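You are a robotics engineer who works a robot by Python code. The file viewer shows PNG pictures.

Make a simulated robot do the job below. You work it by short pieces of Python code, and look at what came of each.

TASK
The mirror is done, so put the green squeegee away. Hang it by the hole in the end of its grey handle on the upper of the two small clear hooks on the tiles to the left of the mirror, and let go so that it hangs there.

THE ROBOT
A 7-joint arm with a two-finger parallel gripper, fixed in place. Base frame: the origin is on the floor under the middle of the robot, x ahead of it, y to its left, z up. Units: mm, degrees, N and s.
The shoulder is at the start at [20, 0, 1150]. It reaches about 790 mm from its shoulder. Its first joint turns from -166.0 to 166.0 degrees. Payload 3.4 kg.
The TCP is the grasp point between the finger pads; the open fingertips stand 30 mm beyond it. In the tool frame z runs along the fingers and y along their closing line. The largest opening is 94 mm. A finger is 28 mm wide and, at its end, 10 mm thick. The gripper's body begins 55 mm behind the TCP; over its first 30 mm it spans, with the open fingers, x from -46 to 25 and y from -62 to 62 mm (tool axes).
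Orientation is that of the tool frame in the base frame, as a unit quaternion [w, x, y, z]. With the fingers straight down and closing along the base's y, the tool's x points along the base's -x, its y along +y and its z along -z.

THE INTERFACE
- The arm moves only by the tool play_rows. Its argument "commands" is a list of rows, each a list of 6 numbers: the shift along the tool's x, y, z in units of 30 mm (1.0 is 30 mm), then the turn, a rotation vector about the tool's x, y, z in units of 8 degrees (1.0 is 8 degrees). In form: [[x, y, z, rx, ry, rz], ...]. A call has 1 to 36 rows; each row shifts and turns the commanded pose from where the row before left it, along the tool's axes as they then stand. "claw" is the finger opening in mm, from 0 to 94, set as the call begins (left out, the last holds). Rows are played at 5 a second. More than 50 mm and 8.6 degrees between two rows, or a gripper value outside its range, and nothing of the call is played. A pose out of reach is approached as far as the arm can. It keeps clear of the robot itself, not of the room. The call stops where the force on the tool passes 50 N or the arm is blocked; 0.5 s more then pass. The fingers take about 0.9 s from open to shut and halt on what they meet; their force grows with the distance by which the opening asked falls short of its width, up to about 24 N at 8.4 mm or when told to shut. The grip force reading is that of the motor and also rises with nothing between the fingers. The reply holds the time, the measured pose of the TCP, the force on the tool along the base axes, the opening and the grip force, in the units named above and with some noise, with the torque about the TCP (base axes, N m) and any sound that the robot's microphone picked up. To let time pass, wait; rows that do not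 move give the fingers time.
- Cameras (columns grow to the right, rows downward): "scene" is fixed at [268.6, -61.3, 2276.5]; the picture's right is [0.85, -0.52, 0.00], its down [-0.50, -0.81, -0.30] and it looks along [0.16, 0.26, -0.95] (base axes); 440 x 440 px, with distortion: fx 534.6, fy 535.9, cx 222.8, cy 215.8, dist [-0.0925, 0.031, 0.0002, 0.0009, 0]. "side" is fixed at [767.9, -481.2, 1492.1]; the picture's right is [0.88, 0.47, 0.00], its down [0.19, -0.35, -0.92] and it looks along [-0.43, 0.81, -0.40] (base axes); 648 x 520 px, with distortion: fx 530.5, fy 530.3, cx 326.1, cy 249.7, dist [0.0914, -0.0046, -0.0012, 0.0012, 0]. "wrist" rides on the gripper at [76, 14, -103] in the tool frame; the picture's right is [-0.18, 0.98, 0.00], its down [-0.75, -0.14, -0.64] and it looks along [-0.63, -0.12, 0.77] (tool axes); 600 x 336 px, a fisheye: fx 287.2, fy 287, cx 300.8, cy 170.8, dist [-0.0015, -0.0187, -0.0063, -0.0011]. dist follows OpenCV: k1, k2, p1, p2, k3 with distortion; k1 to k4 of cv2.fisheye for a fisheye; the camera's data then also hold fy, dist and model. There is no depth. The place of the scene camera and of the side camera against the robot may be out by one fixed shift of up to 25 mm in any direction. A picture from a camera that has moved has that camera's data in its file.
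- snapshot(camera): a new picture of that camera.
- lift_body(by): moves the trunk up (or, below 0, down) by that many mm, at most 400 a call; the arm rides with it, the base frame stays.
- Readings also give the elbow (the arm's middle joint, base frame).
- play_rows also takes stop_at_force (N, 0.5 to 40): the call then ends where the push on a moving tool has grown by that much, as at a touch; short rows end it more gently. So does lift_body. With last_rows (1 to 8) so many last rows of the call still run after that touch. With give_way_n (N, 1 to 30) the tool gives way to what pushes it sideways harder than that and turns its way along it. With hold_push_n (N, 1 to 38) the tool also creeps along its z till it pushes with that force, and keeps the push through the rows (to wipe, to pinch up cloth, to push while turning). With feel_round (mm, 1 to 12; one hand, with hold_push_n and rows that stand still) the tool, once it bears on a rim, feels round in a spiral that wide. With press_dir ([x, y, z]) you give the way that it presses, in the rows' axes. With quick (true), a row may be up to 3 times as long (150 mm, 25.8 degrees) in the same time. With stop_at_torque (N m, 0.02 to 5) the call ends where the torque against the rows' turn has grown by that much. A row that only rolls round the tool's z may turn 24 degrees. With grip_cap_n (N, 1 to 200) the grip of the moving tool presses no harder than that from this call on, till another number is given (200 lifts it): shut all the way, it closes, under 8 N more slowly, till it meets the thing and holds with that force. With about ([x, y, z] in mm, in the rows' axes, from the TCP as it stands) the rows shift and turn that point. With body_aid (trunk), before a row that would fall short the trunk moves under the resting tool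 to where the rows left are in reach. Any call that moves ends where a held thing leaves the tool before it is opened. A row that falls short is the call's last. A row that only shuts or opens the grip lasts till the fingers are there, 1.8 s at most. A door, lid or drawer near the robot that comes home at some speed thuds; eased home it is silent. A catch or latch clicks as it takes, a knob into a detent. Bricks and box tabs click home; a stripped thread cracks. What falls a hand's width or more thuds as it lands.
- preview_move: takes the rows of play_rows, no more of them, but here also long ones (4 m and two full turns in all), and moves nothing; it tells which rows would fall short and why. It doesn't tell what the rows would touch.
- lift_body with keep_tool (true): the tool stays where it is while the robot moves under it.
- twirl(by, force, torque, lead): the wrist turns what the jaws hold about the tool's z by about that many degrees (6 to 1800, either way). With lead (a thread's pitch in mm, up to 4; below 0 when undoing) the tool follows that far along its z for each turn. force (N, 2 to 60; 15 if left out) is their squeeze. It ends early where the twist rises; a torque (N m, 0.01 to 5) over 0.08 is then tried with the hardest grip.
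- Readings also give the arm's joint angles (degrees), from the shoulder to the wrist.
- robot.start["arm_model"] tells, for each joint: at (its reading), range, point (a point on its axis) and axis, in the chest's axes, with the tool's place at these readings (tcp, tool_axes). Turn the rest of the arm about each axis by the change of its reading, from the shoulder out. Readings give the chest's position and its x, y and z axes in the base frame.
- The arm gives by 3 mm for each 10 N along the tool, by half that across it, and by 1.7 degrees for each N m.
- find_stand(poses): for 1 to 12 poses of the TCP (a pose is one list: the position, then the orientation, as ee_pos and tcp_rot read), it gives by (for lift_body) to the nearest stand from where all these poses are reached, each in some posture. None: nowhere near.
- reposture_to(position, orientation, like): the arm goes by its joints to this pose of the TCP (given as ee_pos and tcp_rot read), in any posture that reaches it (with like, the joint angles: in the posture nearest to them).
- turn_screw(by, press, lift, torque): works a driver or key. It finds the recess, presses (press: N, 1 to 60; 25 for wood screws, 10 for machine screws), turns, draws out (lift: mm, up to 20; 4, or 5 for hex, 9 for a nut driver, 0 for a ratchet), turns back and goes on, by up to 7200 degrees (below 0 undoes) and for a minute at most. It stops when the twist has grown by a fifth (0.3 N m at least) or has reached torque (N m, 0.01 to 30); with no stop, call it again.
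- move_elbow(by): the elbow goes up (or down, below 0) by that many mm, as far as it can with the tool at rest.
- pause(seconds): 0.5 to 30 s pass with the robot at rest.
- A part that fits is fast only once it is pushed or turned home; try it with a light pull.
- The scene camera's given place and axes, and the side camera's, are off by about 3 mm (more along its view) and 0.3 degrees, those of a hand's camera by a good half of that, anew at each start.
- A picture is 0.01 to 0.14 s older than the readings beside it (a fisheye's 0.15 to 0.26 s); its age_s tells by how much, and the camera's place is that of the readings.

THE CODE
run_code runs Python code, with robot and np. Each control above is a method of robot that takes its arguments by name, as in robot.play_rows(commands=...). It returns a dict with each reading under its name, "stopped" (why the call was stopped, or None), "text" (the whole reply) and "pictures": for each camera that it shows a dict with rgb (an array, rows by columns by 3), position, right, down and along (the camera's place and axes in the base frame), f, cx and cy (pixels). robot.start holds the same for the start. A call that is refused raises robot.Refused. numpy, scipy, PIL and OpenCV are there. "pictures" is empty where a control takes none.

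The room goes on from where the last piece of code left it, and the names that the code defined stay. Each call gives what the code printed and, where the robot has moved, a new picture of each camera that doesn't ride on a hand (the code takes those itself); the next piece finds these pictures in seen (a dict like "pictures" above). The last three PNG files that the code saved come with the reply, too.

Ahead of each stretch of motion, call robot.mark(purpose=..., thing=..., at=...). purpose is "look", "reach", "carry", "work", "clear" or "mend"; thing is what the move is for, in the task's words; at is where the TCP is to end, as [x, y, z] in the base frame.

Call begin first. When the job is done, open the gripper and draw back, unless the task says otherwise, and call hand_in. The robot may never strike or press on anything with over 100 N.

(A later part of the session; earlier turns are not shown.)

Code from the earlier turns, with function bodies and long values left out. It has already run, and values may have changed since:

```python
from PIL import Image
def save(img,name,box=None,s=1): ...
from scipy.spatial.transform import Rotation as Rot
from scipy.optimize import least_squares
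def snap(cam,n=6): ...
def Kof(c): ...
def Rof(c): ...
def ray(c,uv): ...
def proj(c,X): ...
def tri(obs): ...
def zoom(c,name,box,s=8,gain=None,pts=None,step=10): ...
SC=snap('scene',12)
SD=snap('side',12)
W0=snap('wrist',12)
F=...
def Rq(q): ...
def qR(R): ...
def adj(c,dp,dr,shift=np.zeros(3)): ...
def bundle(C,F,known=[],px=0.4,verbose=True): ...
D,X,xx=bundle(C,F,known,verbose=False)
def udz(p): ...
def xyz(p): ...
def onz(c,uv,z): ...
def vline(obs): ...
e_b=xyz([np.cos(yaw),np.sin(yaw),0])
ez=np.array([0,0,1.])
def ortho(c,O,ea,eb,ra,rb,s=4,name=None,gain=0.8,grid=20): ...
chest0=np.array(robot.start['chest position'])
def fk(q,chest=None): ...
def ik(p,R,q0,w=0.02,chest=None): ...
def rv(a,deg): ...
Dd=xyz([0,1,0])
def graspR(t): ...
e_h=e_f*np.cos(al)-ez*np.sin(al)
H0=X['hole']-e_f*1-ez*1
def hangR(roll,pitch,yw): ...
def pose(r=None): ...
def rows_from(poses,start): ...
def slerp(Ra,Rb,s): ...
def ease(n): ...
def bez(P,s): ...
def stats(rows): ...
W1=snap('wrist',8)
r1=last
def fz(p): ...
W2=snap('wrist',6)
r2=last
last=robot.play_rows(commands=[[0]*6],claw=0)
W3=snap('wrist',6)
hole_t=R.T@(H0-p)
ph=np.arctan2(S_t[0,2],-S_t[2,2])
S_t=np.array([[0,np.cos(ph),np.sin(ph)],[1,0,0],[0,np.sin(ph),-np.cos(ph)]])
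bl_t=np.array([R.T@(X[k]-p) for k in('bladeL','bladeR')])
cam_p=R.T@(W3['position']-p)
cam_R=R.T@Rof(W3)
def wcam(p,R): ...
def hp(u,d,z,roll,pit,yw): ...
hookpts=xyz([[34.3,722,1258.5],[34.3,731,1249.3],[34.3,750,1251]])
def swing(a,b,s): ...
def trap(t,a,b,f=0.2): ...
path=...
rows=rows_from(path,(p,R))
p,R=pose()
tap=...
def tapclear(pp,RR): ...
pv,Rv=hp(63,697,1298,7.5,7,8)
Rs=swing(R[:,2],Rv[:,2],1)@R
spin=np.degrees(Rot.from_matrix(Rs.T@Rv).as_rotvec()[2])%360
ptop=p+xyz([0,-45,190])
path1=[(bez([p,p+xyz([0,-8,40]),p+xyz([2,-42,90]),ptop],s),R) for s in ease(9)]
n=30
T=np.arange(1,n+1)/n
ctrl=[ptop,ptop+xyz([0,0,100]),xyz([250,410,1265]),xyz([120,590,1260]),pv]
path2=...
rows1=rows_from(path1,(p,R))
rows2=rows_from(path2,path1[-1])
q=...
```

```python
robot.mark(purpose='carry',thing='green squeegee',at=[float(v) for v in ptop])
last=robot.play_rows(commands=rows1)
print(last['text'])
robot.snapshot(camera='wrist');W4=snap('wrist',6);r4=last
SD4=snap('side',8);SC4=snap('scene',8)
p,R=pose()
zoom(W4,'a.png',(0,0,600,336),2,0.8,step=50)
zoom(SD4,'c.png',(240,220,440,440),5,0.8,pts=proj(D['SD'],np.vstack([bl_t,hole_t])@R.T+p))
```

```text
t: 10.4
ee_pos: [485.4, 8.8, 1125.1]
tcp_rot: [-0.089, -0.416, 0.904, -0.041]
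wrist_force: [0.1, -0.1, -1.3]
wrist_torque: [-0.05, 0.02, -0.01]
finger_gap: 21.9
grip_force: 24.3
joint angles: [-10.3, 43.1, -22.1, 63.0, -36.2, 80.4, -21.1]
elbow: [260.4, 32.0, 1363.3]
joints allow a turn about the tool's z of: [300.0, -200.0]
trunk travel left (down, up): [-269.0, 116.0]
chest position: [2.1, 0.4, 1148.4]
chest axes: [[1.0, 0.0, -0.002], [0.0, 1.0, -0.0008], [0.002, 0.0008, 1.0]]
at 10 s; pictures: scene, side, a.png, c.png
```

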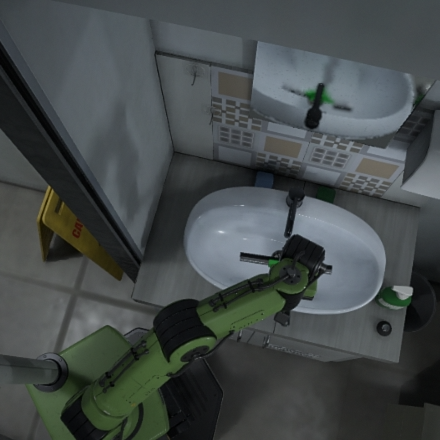

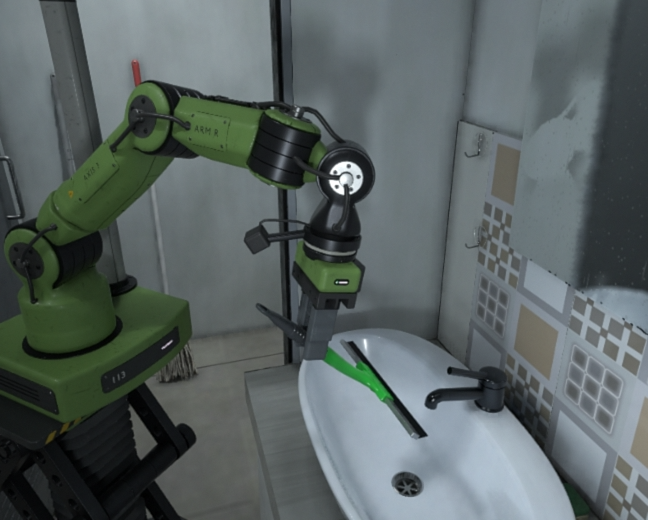

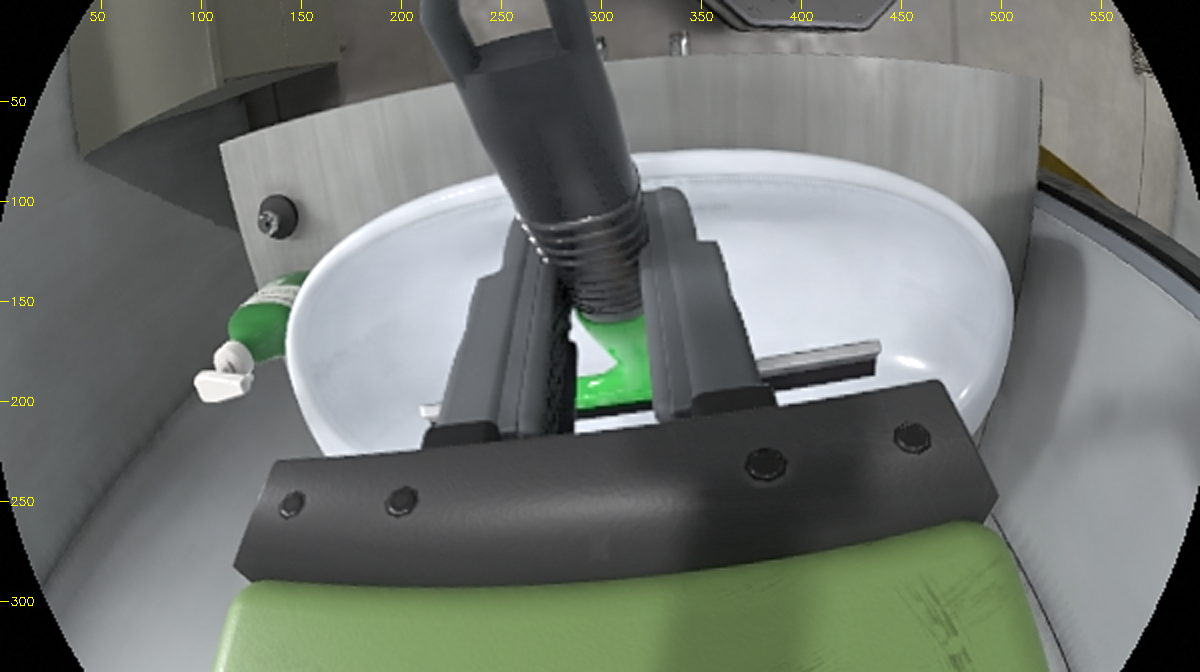

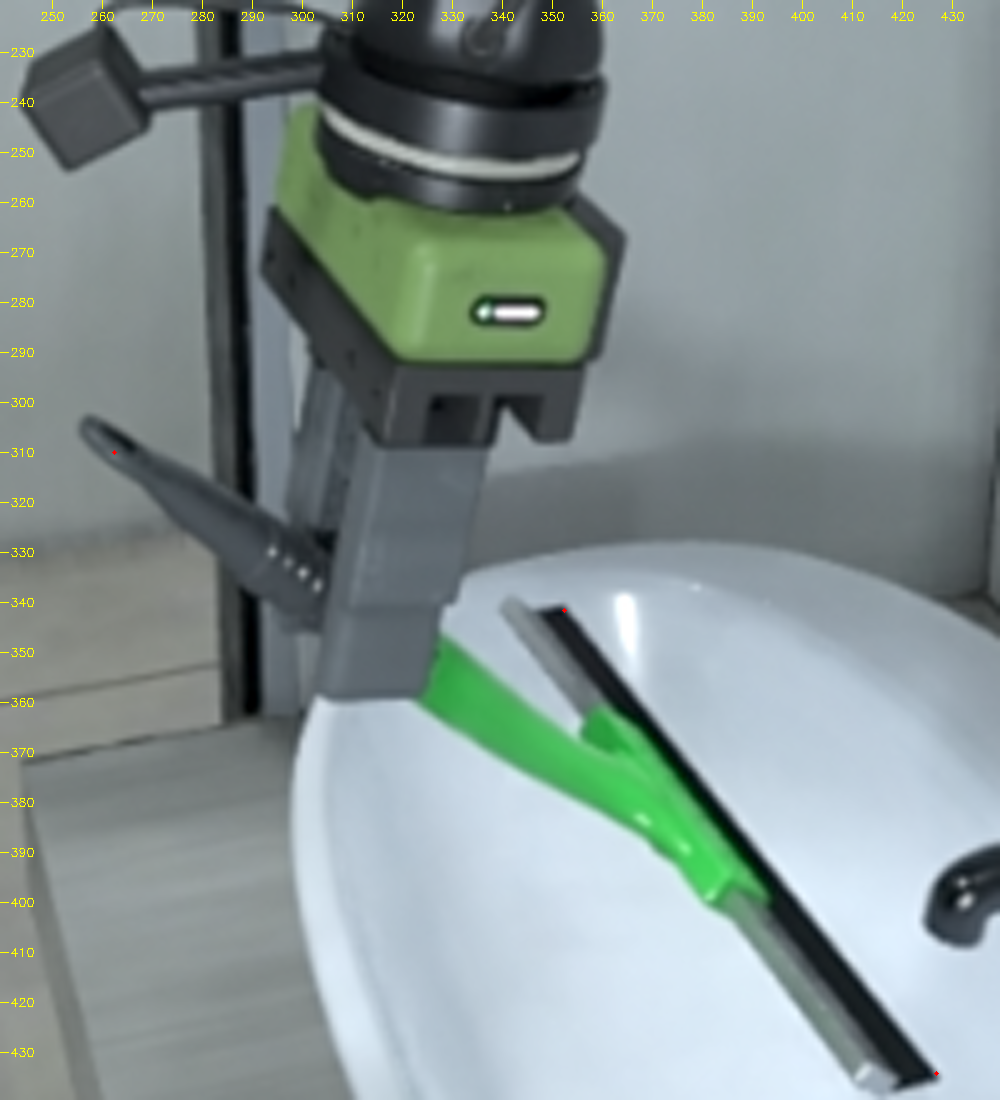

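```python
p,R=pose()
off=p-ptop
path2b=[(pp+off*max(0,1-(i+1)/10),RR) for i,(pp,RR) in enumerate(path2)]
rows2=rows_from(path2b,(p,R));stats(rows2)
pr=robot.preview_move(commands=rows2)['text'];print(pr)
if 'every row' in pr:
    robot.mark(purpose='carry',thing='green squeegee',at=[float(v) for v in pv])
    last=robot.play_rows(commands=rows2)
    print(last['text'],pv,qR(Rv))
    robot.snapshot(camera='wrist');W5=snap('wrist',10);r5=last
    SD5=snap('side',10);SC5=snap('scene',10)
    p,R=pose()
    zoom(W5,'a.png',(0,0,600,336),2,0.8,step=50,pts=proj(W5,hookpts))
    zoom(SD5,'c.png',(380,80,540,300),5,0.8,pts=proj(D['SD'],np.vstack([bl_t,hole_t])@R.T+p))
    zoom(SC5,'b.png',(150,45,270,165),8,0.8,pts=proj(D['SC'],np.vstack([bl_t,hole_t])@R.T+p))
```

```text
30 rows; max 23.97071681694999 7.804240049732891
every row is in reach
t: 16.8
ee_pos: [531.0, 423.6, 1226.3]
tcp_rot: [-0.137, 0.798, 0.436, 0.392]
wrist_force: [-0.6, -0.4, -1.0]
wrist_torque: [0.05, 0.04, -0.01]
finger_gap: 21.9
grip_force: 23.9
joint angles: [-24.6, 51.4, 53.5, 43.4, 41.8, 29.2, 123.1]
elbow: [248.8, 135.0, 1335.4]
joints allow a turn about the tool's z of: [70.0, -360.0]
trunk travel left (down, up): [-269.0, 116.0]
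chest position: [3.0, 1.9, 1149.4]
chest axes: [[1.0, 0.0, -0.0018], [0.0, 1.0, -0.0019], [0.0018, 0.0019, 1.0]] [ 530.17  421.58 1226.16] [-0.13186744391979452, 0.7999430370785875, 0.436611698312326, 0.3899645362855086]
at 17 s; pictures: scene, side, a.png, c.png, b.png
```

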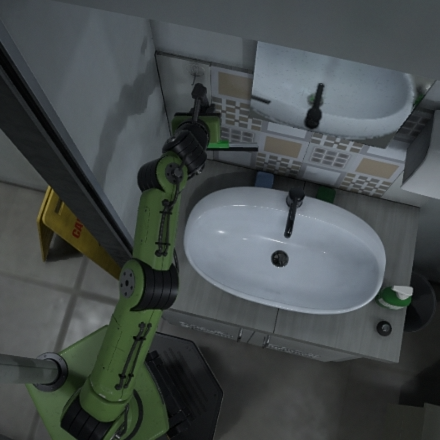

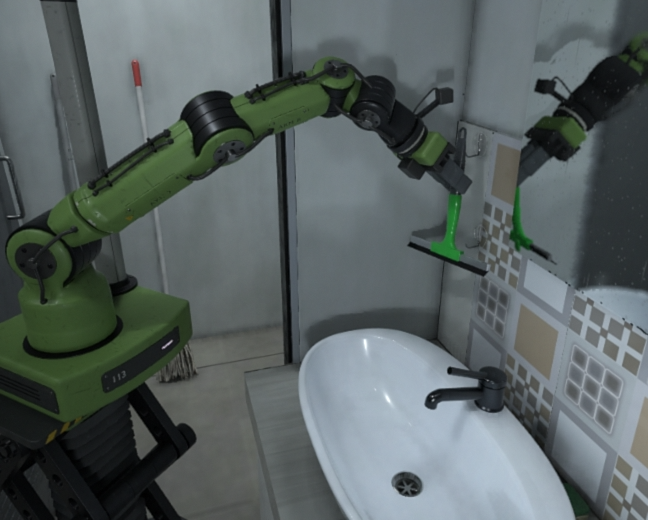

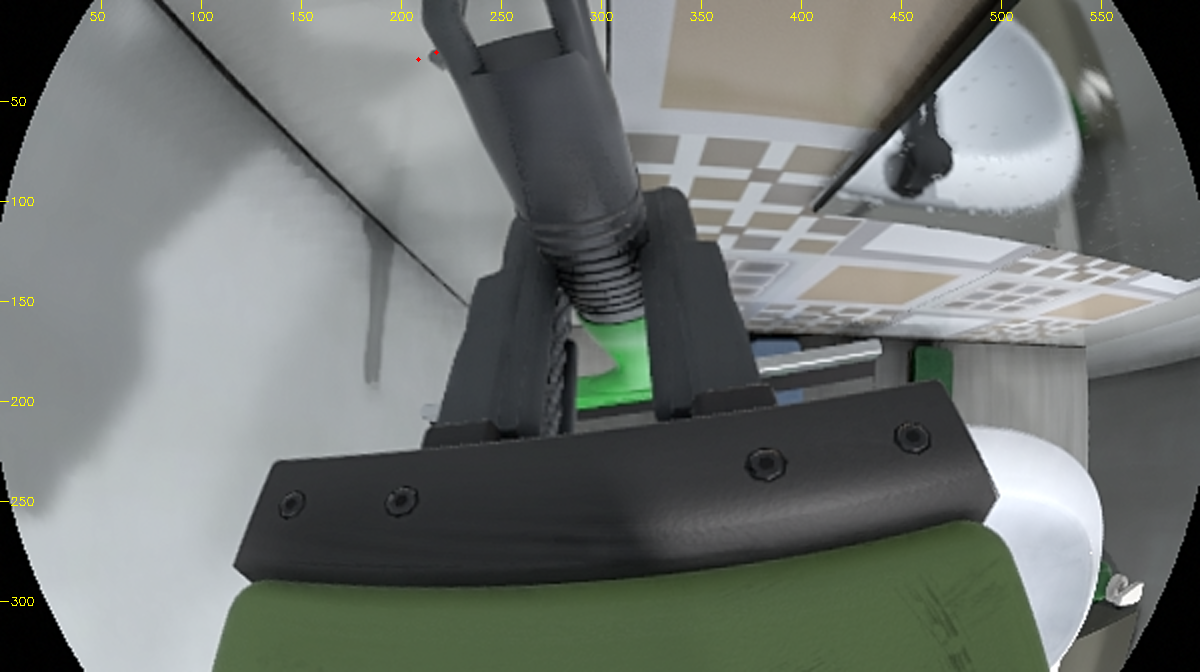

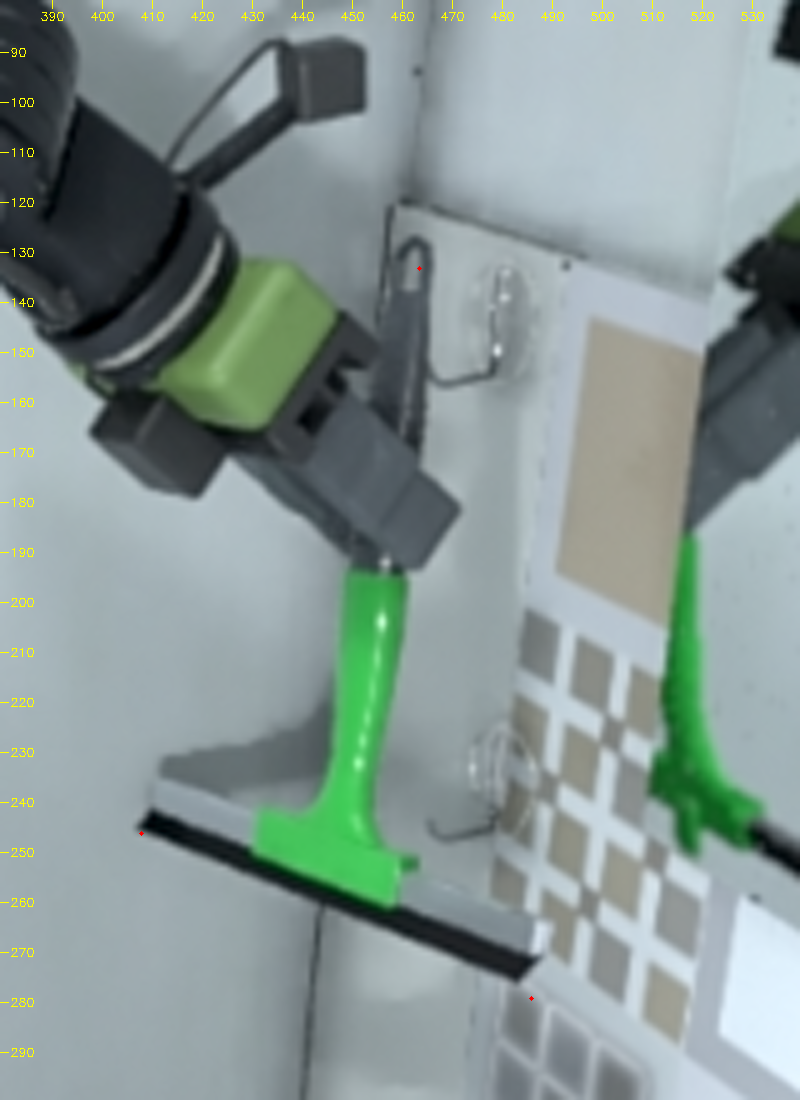

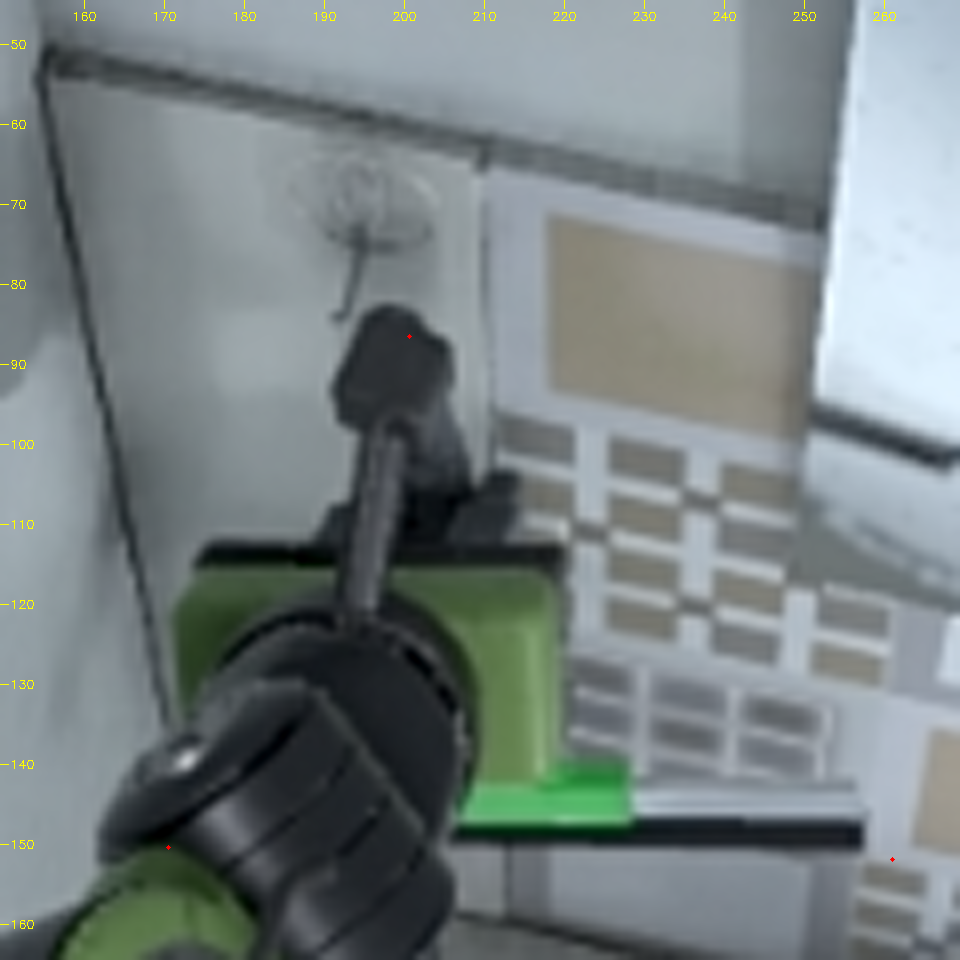

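```python
zoom(W5,'a.png',(195,0,315,70),10,0.7)
zoom(W5,'b.png',(310,40,490,200),6,0.8)
zoom(SD5,'c.png',(445,118,495,168),20,0.9,step=5)
```

```text
at 17 s; pictures: a.png, b.png, c.png
```

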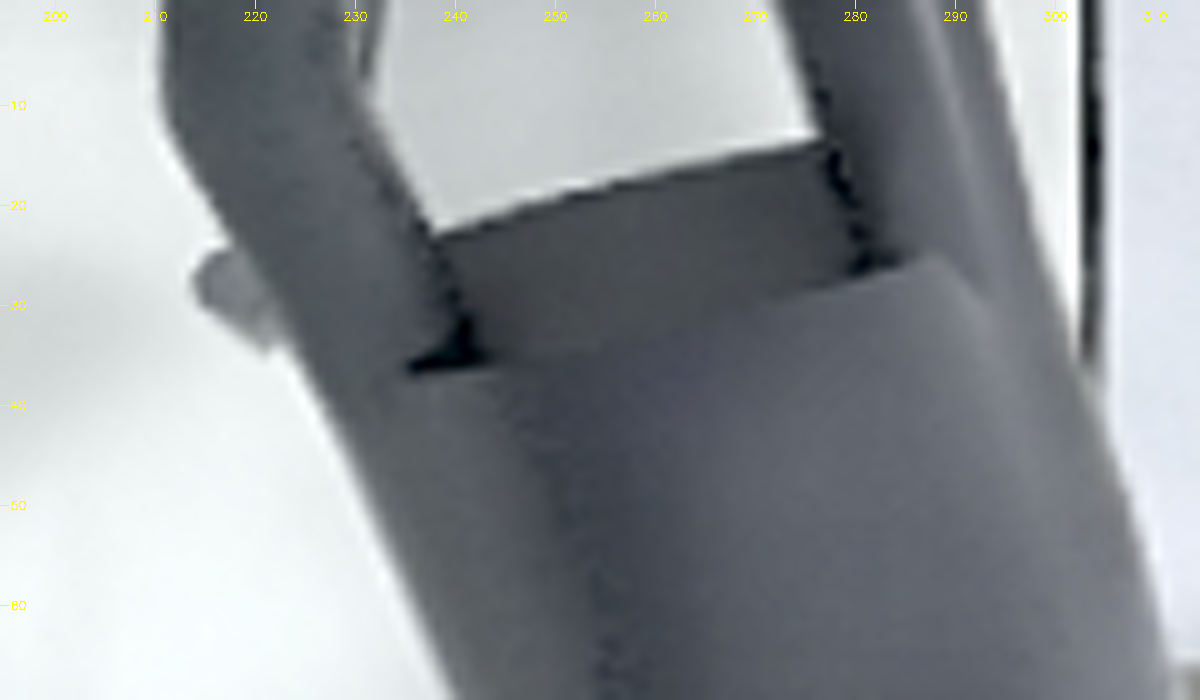

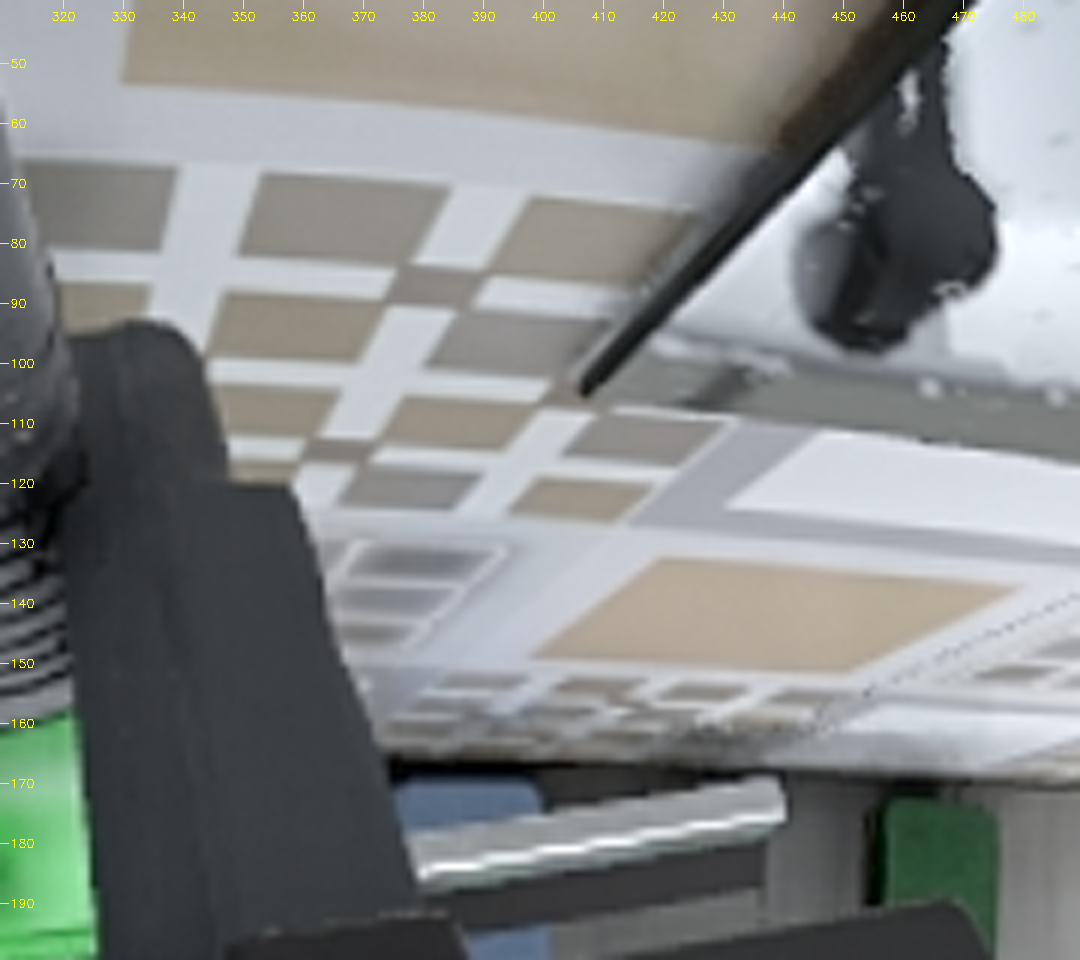

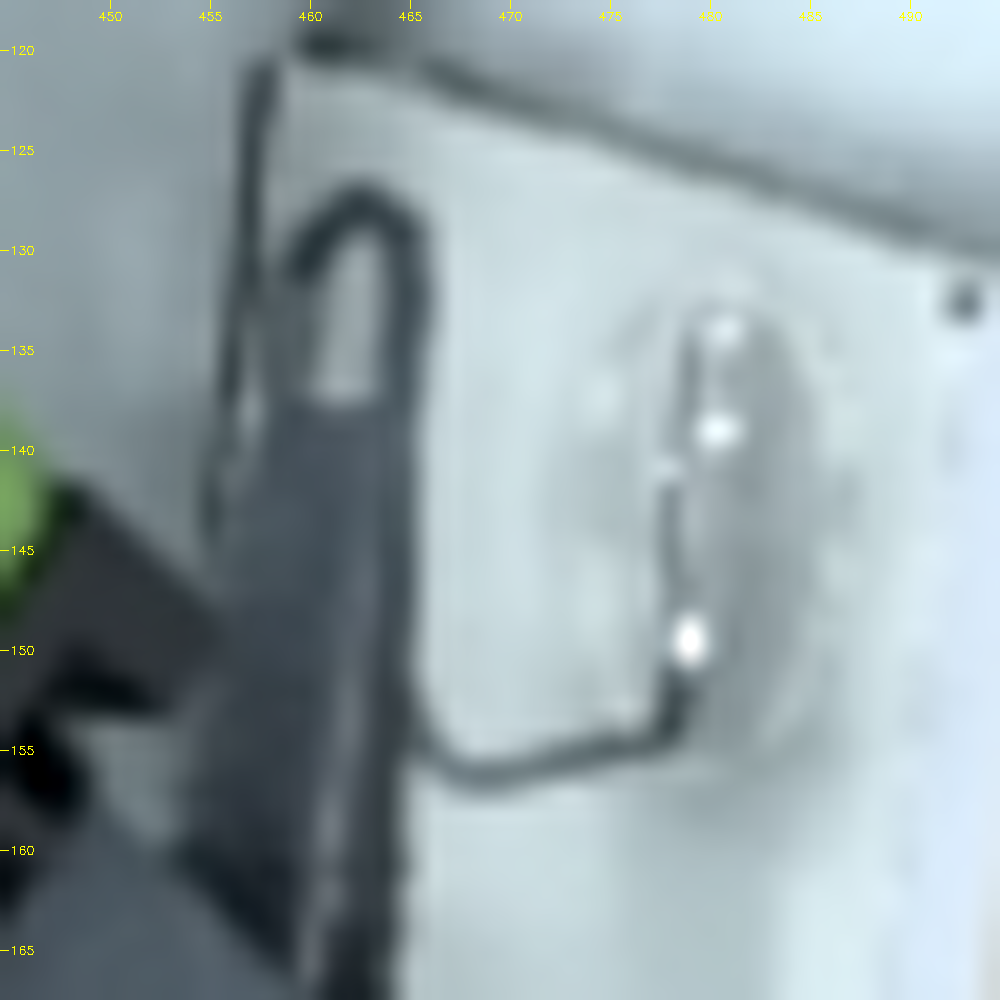

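```python
Image.fromarray(np.vstack([zoom(W1,None,(210,0,320,30),10,0.6),zoom(W2,None,(210,0,320,50),10,0.6),zoom(W4,None,(210,0,320,50),10,0.6)])).save('a.png')
Image.fromarray(np.vstack([np.hstack([zoom(W1,None,(395,130,435,165),12,0.8),zoom(W2,None,(415,160,455,195),12,0.8)]),np.hstack([zoom(W4,None,(415,160,455,195),12,0.8),zoom(W5,None,(415,160,455,195),12,0.8)]),np.hstack([zoom(W4,None,(195,185,235,220),12,0.8),zoom(W5,None,(195,185,235,220),12,0.8)])])).save('b.png')
zoom(SD5,'c.png',(400,215,560,290),8,0.9)
```

```text
at 17 s; pictures: a.png, b.png, c.png
```

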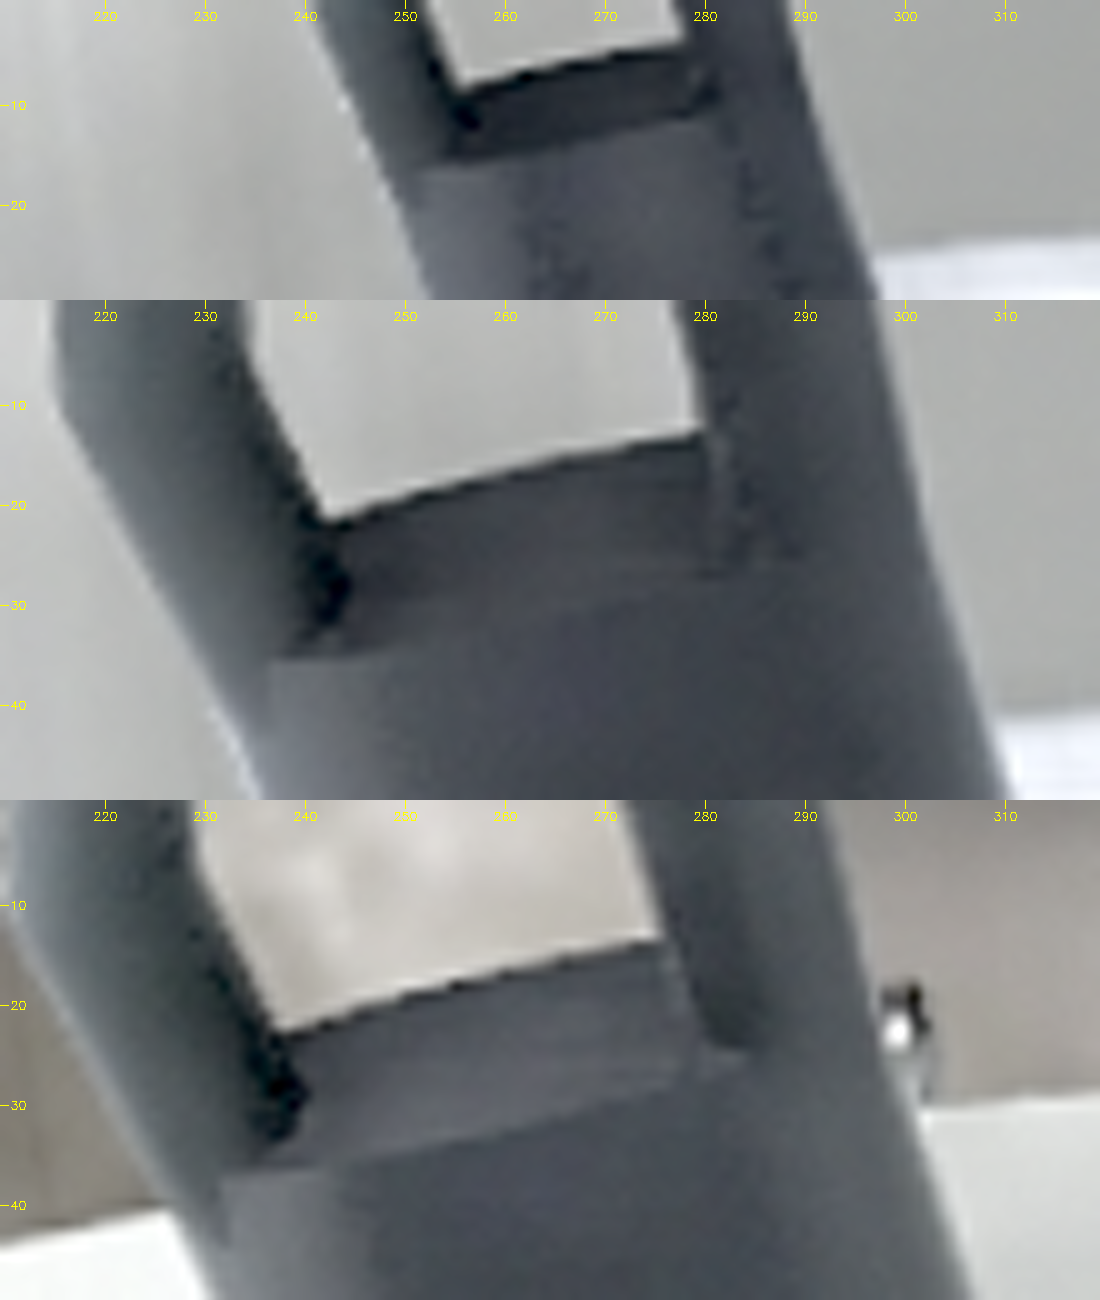

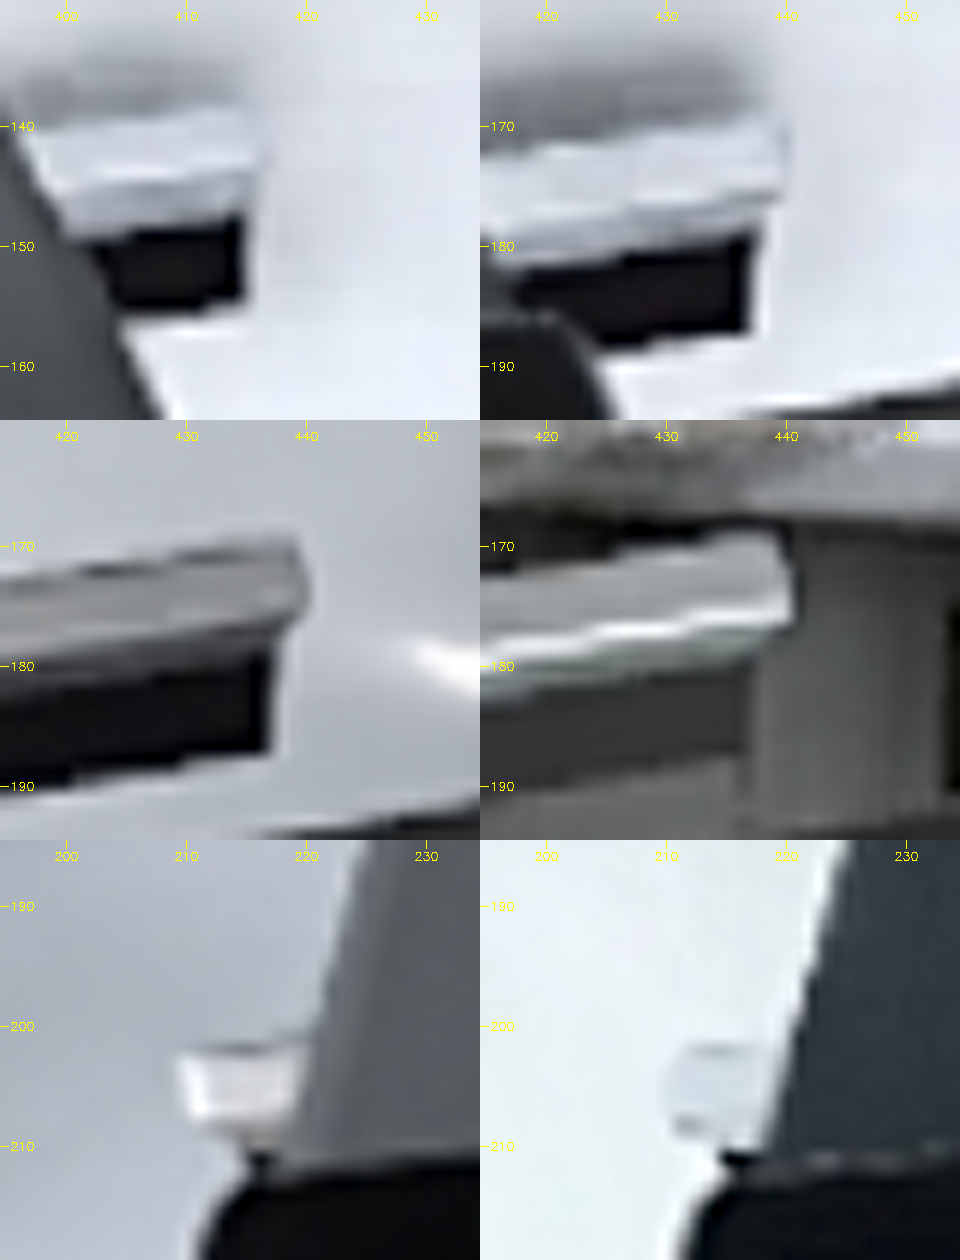

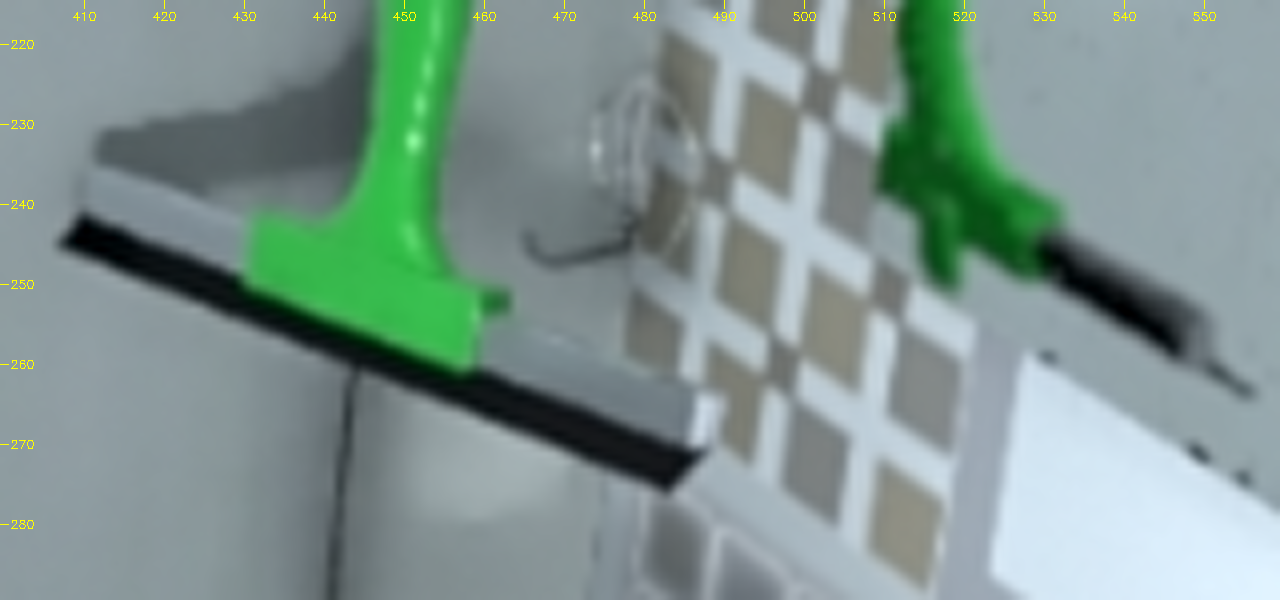

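```python
import copy
G=copy.deepcopy(F)
G['tanBL']['W5']=(329.7,53.3);G['c2']['W5']=(381.7,87.3);G['c3']['W5']=(366,114.6)
G['tan2TL']['W5']=(418.8,132.2);G['tan2TR']['W5']=(479.3,137.5);G['tan2BR']['W5']=(451,151.3);G['tan2BL']['W5']=(397.7,149.2)
G['hooktip']['W5']=(217.8,28)
G['bladeL']['W1']=(415,154.8);G['bladeL']['W2']=(437.2,187.5)
G['slotA']={'W1':(255.3,8.8),'W2':(242,21.8)};G['slotB']={'W1':(278,3.8),'W2':(280,12.7)}
G['slotC']={'W1':(251,16.3),'W2':(236.7,35.5)}
G['junc2']={'W1':(301,115.8),'W2':(311.5,159.3)}
# tool-fixed points: (camera, view) -> pixel
TP={'slotA':{('W',4):(237,23),('W',5):(237.8,23)},'slotB':{('W',4):(275.7,13.3),('W',5):(276.4,13.3)},'slotC':{('W',4):(231.5,36.7),('W',5):(232.5,37)},
'bladeL':{('W',4):(437,187.3),('W',5):(437,187.3),('SD',4):(352.3,340.6),('SD',5):(483,276),('SC',5):(257.5,150.3)},
'bladeR':{('SD',4):(427.3,435.3),('SD',5):(406.5,245)},
'slotbot':{('SD',5):(461.6,137.8)},'slottop':{('SD',5):(462.6,128.9)},'ringtop':{('SD',5):(462.7,127.7),('SD',4):(257.5,304.6)}}
VW={0:(W0,robot.start),1:(W1,r1),2:(W2,r2),4:(W4,r4),5:(W5,r5)}
nom_p=np.mean([pose(r)[1].T@(w['position']-pose(r)[0]) for w,r in VW.values()],0)
nom_R=Rot.from_matrix([pose(r)[1].T@Rof(w) for w,r in VW.values()]).mean().as_matrix()
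for k,(w,r) in VW.items(): print(k,pose(r)[1].T@(w['position']-pose(r)[0]),np.degrees(Rot.from_matrix(nom_R.T@pose(r)[1].T@Rof(w)).as_rotvec()))
rr=robot.snapshot(camera='wrist');print(rr.keys())
```

```text
0 [  76.54   15.55 -102.15] [ 0.02  0.1  -0.15]
1 [  75.05   13.92 -103.36] [-0.05 -0.04  0.07]
2 [  75.88   13.42 -103.72] [-0.09 -0.13  0.08]
4 [  76.11   14.72 -102.02] [ 0.05  0.03 -0.07]
5 [  77.1    12.55 -103.94] [0.06 0.04 0.07]
dict_keys(['stopped', 'text', 'taken', 'pictures'])
at 17 s; pictures: none, as the robot has not moved
```

```python
ps=[robot.snapshot(camera='wrist')['pictures']['wrist'] for i in range(8)]
print(np.array([c['position'] for c in ps]),W5['position']);print(np.array([c['along']*100 for c in ps]))
for k,(w,r) in VW.items():
    p,R=pose(r);a,b,_,_=fk(np.array(r['joint angles']),np.zeros(3));Rc=np.array(r['chest axes']).T
    print(k,p,Rc@a+r['chest position']-p,(w['position']-Rof(w)@nom_R.T@np.array([76,14,-103]))-p)
```

```text
[[ 512.5  403.4 1353.4]
 [ 512.5  403.4 1353.4]
 [ 512.5  403.4 1353.4]
 [ 512.5  403.4 1353.4]
 [ 512.5  403.4 1353.4]
 [ 512.5  403.4 1353.4]
 [ 512.5  403.4 1353.4]
 [ 512.5  403.4 1353.4]] [ 512.5  403.4 1353.4]
[[  9.75  12.7  -98.71]
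 [  9.75  12.7  -98.71]
 [  9.75  12.7  -98.71]
 [  9.75  12.7  -98.71]
 [  9.75  12.7  -98.71]
 [  9.75  12.7  -98.71]
 [  9.75  12.7  -98.71]
 [  9.75  12.7  -98.71]]
0 [ 309.    86.9 1349.9] [-0.71 -1.83  0.31] [-0.54  1.75 -0.88]
1 [518.4  53.1 989.6] [-0.46 -0.64  0.95] [0.83 0.71 0.22]
2 [516.9  45.3 933.3] [ 0.75 -1.49  1.43] [ 0.92 -0.28  0.78]
4 [ 485.4    8.8 1125.1] [-1.38 -1.    0.52] [-0.86  0.22 -1.  ]
5 [ 531.   423.6 1226.3] [-1.41 -1.11  2.46] [-1.13  0.98  1.28]
at 17 s; pictures: none, as the robot has not moved
```

```python
nom_p=np.array([76,14,-103.])
def vpose(w,r):
    p,R=pose(r);R2=Rof(w)@nom_R.T;p2=w['position']-R2@nom_p
    return p*.35+p2*.65,slerp(R,R2,.65)
def mk(w,p,R):
    c=dict(w);c['position']=p+R@nom_p;c['right'],c['down'],c['along']=(R@nom_R).T;return c
def bundle2(G,TP,VW,extra=None,px=0.45,show=None):
    vs=list(VW);VP={k:vpose(*VW[k]) for k in vs};n0=21+6*len(vs)
    sig=np.r_[[12]*3,[2,2,4],[.2]*3,[2,2,4],[.2]*3,[1.2,1.2,2],[.15]*3,([.5]*3+[.08]*3)*len(vs)]
    def cams(x):
        Dc={'SC':adj(SC,x[3:6],x[6:9],x[:3]),'SD':adj(SD,x[9:12],x[12:15],x[:3])};T={}
        for i,k in enumerate(vs):
            p,R=VP[k];T[k]=(p+x[21+6*i:24+6*i],R@Rot.from_rotvec(np.radians(x[24+6*i:27+6*i])).as_matrix())
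            Dc['W%d'%k]=adj(mk(VW[k][0],*T[k]),x[15:18],x[18:21])
        return Dc,T
    D0,T0=cams(np.r_[xx[:21],np.zeros(n0-21)])
    names=[k for k in G if len(G[k])>1];tn=list(TP)
    X0=np.array([tri([(D0[c],uv) for c,uv in G[k].items()])[0] for k in names])
    Y0=np.array([T0[2][1].T@(X0[names.index(k)]-T0[2][0]) if k in names else hole_t for k in tn])
    idx={c:[i for i,k in enumerate(names) if c in G[k]] for c in D0};uv={c:np.array([G[names[i]][c] for i in idx[c]]) for c in D0}
    n1=n0+3*len(names)
    def res(x):
        Dc,T=cams(x);Xw=x[n0:n1].reshape(-1,3);Y=dict(zip(tn,x[n1:].reshape(-1,3)));r=[x[:n0]/sig]
        for c in Dc:
            if idx[c]: r.append(((proj(Dc[c],Xw[idx[c]])-uv[c])/px).ravel())
        for k in tn:
            for (c,v),u in TP[k].items(): r.append((proj(Dc['W%d'%v if c=='W' else c],T[v][0]+T[v][1]@Y[k])-u)/px)
            if k in names: r.append((T[2][0]+T[2][1]@Y[k]-Xw[names.index(k)])@T[2][1]/[.7,1.5,.7])
        mid=(Y['slotA']+Y['slotB'])/2
        for k in('slotbot','slottop','ringtop'): r.append((((Y[k]-mid)@S_t)[:2]-[0,-2])/[.4,.7])
        if extra: r.append(extra(Dc,T,dict(zip(names,Xw)),Y))
        return np.concatenate(r)
    s=least_squares(res,np.r_[xx[:21],np.zeros(n0-21),X0.ravel(),Y0.ravel()],loss='soft_l1',f_scale=2,max_nfev=40)
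    Dc,T=cams(s.x);Xw=dict(zip(names,s.x[n0:n1].reshape(-1,3)));Y=dict(zip(tn,s.x[n1:].reshape(-1,3)))
    print(s.cost,s.x[:n0].reshape(-1,3).round(2).tolist())
    for k in names:
        if show is None or k in show: print(k,udz(Xw[k]),{c:np.round(proj(Dc[c],Xw[k])-u,1).tolist() for c,u in G[k].items()})
    for k in tn: print(k,Y[k],(Y[k]-hole_t)@S_t,[np.round(proj(Dc['W%d'%v if c=='W' else c],T[v][0]+T[v][1]@Y[k])-u,1).tolist() for (c,v),u in TP[k].items()])
    return Dc,T,Xw,Y,s.x
def extra(Dc,T,Xw,Y):
    # hook wire's edge seen through the slot in W5; hook lies in a plane normal to the wall
    return np.r_[(udz(Xw['hooktip'])[0]-udz(Xw['hookroot'])[0])/.5,(udz(Xw['hook2tip'])[0]-udz(Xw['hook2root'])[0])/.5]
Dc,T,Xw,Y,x2=bundle2(G,TP,VW,extra)
```

```text
30.770507527698626 [[2.58, -7.32, -12.71], [0.47, 0.28, 3.46], [-0.2, 0.34, 0.09], [-0.24, -0.58, -0.07], [0.26, 0.06, -0.01], [-0.88, 0.68, 0.93], [-0.09, 0.14, 0.06], [0.23, 0.09, 0.15], [-0.04, -0.03, -0.04], [-0.29, 0.55, 0.02], [-0.03, -0.02, -0.01], [0.35, -0.67, -0.2], [0.02, 0.03, 0.02], [-0.09, -0.08, -0.0], [0.01, 0.01, -0.0], [-0.19, 0.08, 0.05], [-0.0, -0.01, 0.01]]
hole [338.17 335.26 979.51] {'SC': [-0.5, -0.2], 'SD': [-0.2, 0.2], 'W0': [0.1, 0.5]}
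bladeL [214.82 494.26 827.28] {'SC': [0.1, 0.4], 'SD': [-0.1, -0.3], 'W0': [0.2, 0.0], 'W1': [-0.0, 0.3], 'W2': [-0.1, -0.3]}
bladeR [435.46 512.77 827.67] {'SC': [0.2, 0.1], 'W0': [0.3, 0.0]}
junction [331.11 415.15 904.24] {'SC': [0.1, -0.3], 'SD': [-0.2, 0.0]}
tanTL [  89.81  748.6  1284.93] {'SC': [-0.0, -0.0], 'SD': [-0.1, 0.1], 'W0': [0.0, 0.1]}
tanBL [  89.61  749.48 1192.53] {'SC': [-0.1, -0.1], 'SD': [0.0, -0.2], 'W0': [-0.1, -0.3], 'W5': [0.1, -0.0]}
tiletop [  71.66  749.74 1298.14] {'SC': [-0.4, 0.2], 'SD': [0.2, 0.2], 'W0': [0.1, 0.3]}
hooktip [  39.22  719.23 1259.94] {'SC': [0.3, 0.2], 'SD': [0.3, -0.1], 'W5': [-0.1, 0.0]}
hookroot [  39.24  745.97 1253.99] {'SC': [0.2, -0.4], 'SD': [-0.3, 0.1]}
hook2tip [  75.7   718.36 1094.78] {'SC': [0.4, -0.3], 'SD': [-0.3, 0.1]}
hook2root [  75.79  745.52 1087.85] {'SC': [0.2, -0.7], 'SD': [-0.5, 0.2]}
ctr [ 102.52  749.15 1114.63] {'SC': [-0.1, 0.1], 'SD': [0.1, -0.1], 'W0': [-0.2, -0.1]}
tan2TL [ 212.77  749.81 1034.7 ] {'SC': [-0.3, -0.2], 'SD': [-0.2, 0.2], 'W5': [0.2, -0.1]}
tan2TR [ 305.18  749.83 1034.01] {'SC': [-0.2, -0.1], 'SD': [-0.1, 0.1], 'W5': [0.1, -0.1]}
tan2BR [306.53 749.87 944.95] {'SC': [0.2, -0.0], 'SD': [0.5, -0.2], 'W5': [-0.4, 0.6]}
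tan2BL [213.96 749.46 944.88] {'SC': [-0.3, 0.3], 'SD': [0.2, -0.0], 'W5': [0.1, -0.0]}
cornerB [-48.05 751.05 799.76] {'SC': [0.3, 0.1], 'W0': [0.2, -0.2]}
cornerT [ -46.43  748.8  1300.47] {'SC': [-0.0, 0.0], 'SD': [0.0, -0.0]}
c2 [ 134.99  748.93 1148.47] {'SC': [-0.2, 0.1], 'SD': [-0.1, 0.0], 'W0': [-0.0, -0.2], 'W5': [0.1, -0.1]}
c3 [ 135.34  749.61 1081.94] {'SC': [-0.0, -0.1], 'SD': [-0.1, 0.1], 'W0': [-0.1, 0.4], 'W5': [-0.1, 0.0]}
g9 [135.97 749.61 990.83] {'SC': [0.1, 0.1], 'SD': [0.1, -0.1], 'W0': [0.0, -0.1]}
g9a [ 105.47  749.2  1021.18] {'SC': [-0.2, 0.1], 'SD': [0.0, 0.1], 'W0': [0.0, 0.1]}
wTL [ 88.45 749.62 911.3 ] {'SC': [0.1, 0.1], 'SD': [0.3, -0.2], 'W0': [-0.1, -0.3]}
slotA [343.74 339.65 973.19] {'W1': [-0.1, -0.2], 'W2': [0.0, 0.1]}
slotB [334.22 338.36 967.53] {'W1': [-0.5, -0.1], 'W2': [0.2, 0.0]}
slotC [346.45 343.01 970.27] {'W1': [0.4, 0.3], 'W2': [-0.3, -0.2]}
junc2 [332.37 414.84 906.29] {'W1': [0.6, -0.1], 'W2': [-0.5, 0.1]}
slotA [ 65.02  -5.34 -27.81] [-4.84 -2.53 -5.88] [[0.4, -0.0], [-0.4, -0.0]]
slotB [ 64.45   4.36 -22.12] [ 4.86  1.82 -9.58] [[0.4, 0.0], [-0.3, 0.0]]
slotC [ 61.26  -8.37 -25.53] [ -7.87  -2.81 -10.26] [[0.5, 0.1], [-0.5, -0.2]]
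bladeL [-124.54  111.16   84.  ] [ 111.66  -18.73 -225.36] [[-0.1, -0.1], [-0.1, -0.1], [0.1, -0.1], [0.1, -0.1], [0.3, 0.8]]
bladeR [-124.72 -110.39   83.74] [-109.89  -19.04 -225.35] [[-0.1, 0.0], [0.1, -0.0]]
slotbot [ 63.17  -0.49 -26.3 ] [ 0.01 -2.35 -8.26] [[-0.0, -0.0]]
slottop [ 75.45  -0.5  -34.87] [ 0.   -2.39  6.71] [[0.0, 0.0]]
ringtop [ 77.24  -0.48 -36.14] [ 0.02 -2.42  8.92] [[0.1, -0.1], [0.1, 0.1]]
at 17 s; pictures: none, as the robot has not moved
```

```python
c_t=hole_t+S_t@[0,-2.3,-0.8]
p5,R5=T[5];Sw=R5@S_t;O=p5+R5@c_t
ortho(dict(Dc['SD'],rgbf=SD5['rgbf']),O,Sw[:,1],Sw[:,2],(-100,80),(-260,30),3.5,'a.png')
ortho(Dc['SD'],xyz([39.2,0,0]),Dd,ez,(705,765),(1240,1280),14,'c.png',grid=5)
print('corner',vline([(Dc['SC'],(149.3,20)),(Dc['SC'],(155.3,49)),(Dc['SD'],(474,2)),(Dc['SD'],(463.5,95))]))
for u in [(79,2),(150,75),(232,151)]:
    o,d=ray(Dc['W5'],u);o=udz(o);d=udz(d);print(o+d*(749.3-o[1])/d[1])
print('now',udz(O))
def hp(u,d,z,roll,pit,yw):
    R=hangR(roll,pit,yw);return xyz([u,d,z])-R@c_t,R
def wcam(p,R): return adj(mk(W5,p,R),x2[15:18],x2[18:21])
hookpts=xyz([[39.2,719.2,1260],[39.2,728,1251.4],[39.2,746,1253.5]])
for a in [(39.2,710,1270,7.8,10,6),(39.2,711,1272,7.8,10,6),(39.2,712,1268,7.8,10,6),(39.2,719,1259,7.8,10,6),(39.2,729,1251,7.8,8,6)]:
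    pp,RR=hp(*a);print(a,proj(wcam(pp,RR),hookpts).round().tolist(),udz(pp+RR@(c_t+S_t@[-111.5,-5,-207])))
```

```text
corner [-46.04 754.21   0.  ]
[ -49.07  749.3  1271.25]
[ -49.52  749.3  1170.62]
[-47.89 749.3  895.49]
now [  61.9   695.89 1298.79]
(39.2, 710, 1270, 7.8, 10, 6) [[257.0, 1.0], [262.0, -2.0], [265.0, -41.0]] [ -38.21  658.46 1054.  ]
(39.2, 711, 1272, 7.8, 10, 6) [[258.0, 8.0], [263.0, 3.0], [265.0, -36.0]] [ -38.21  659.46 1056.  ]
(39.2, 712, 1268, 7.8, 10, 6) [[256.0, 2.0], [261.0, -2.0], [264.0, -41.0]] [ -38.21  660.46 1052.  ]
(39.2, 719, 1259, 7.8, 10, 6) [[249.0, 1.0], [256.0, -3.0], [260.0, -47.0]] [ -38.21  667.46 1043.  ]
(39.2, 729, 1251, 7.8, 8, 6) [[239.0, 12.0], [249.0, 6.0], [254.0, -44.0]] [ -39.    684.98 1033.62]
at 17 s; pictures: a.png, c.png
```

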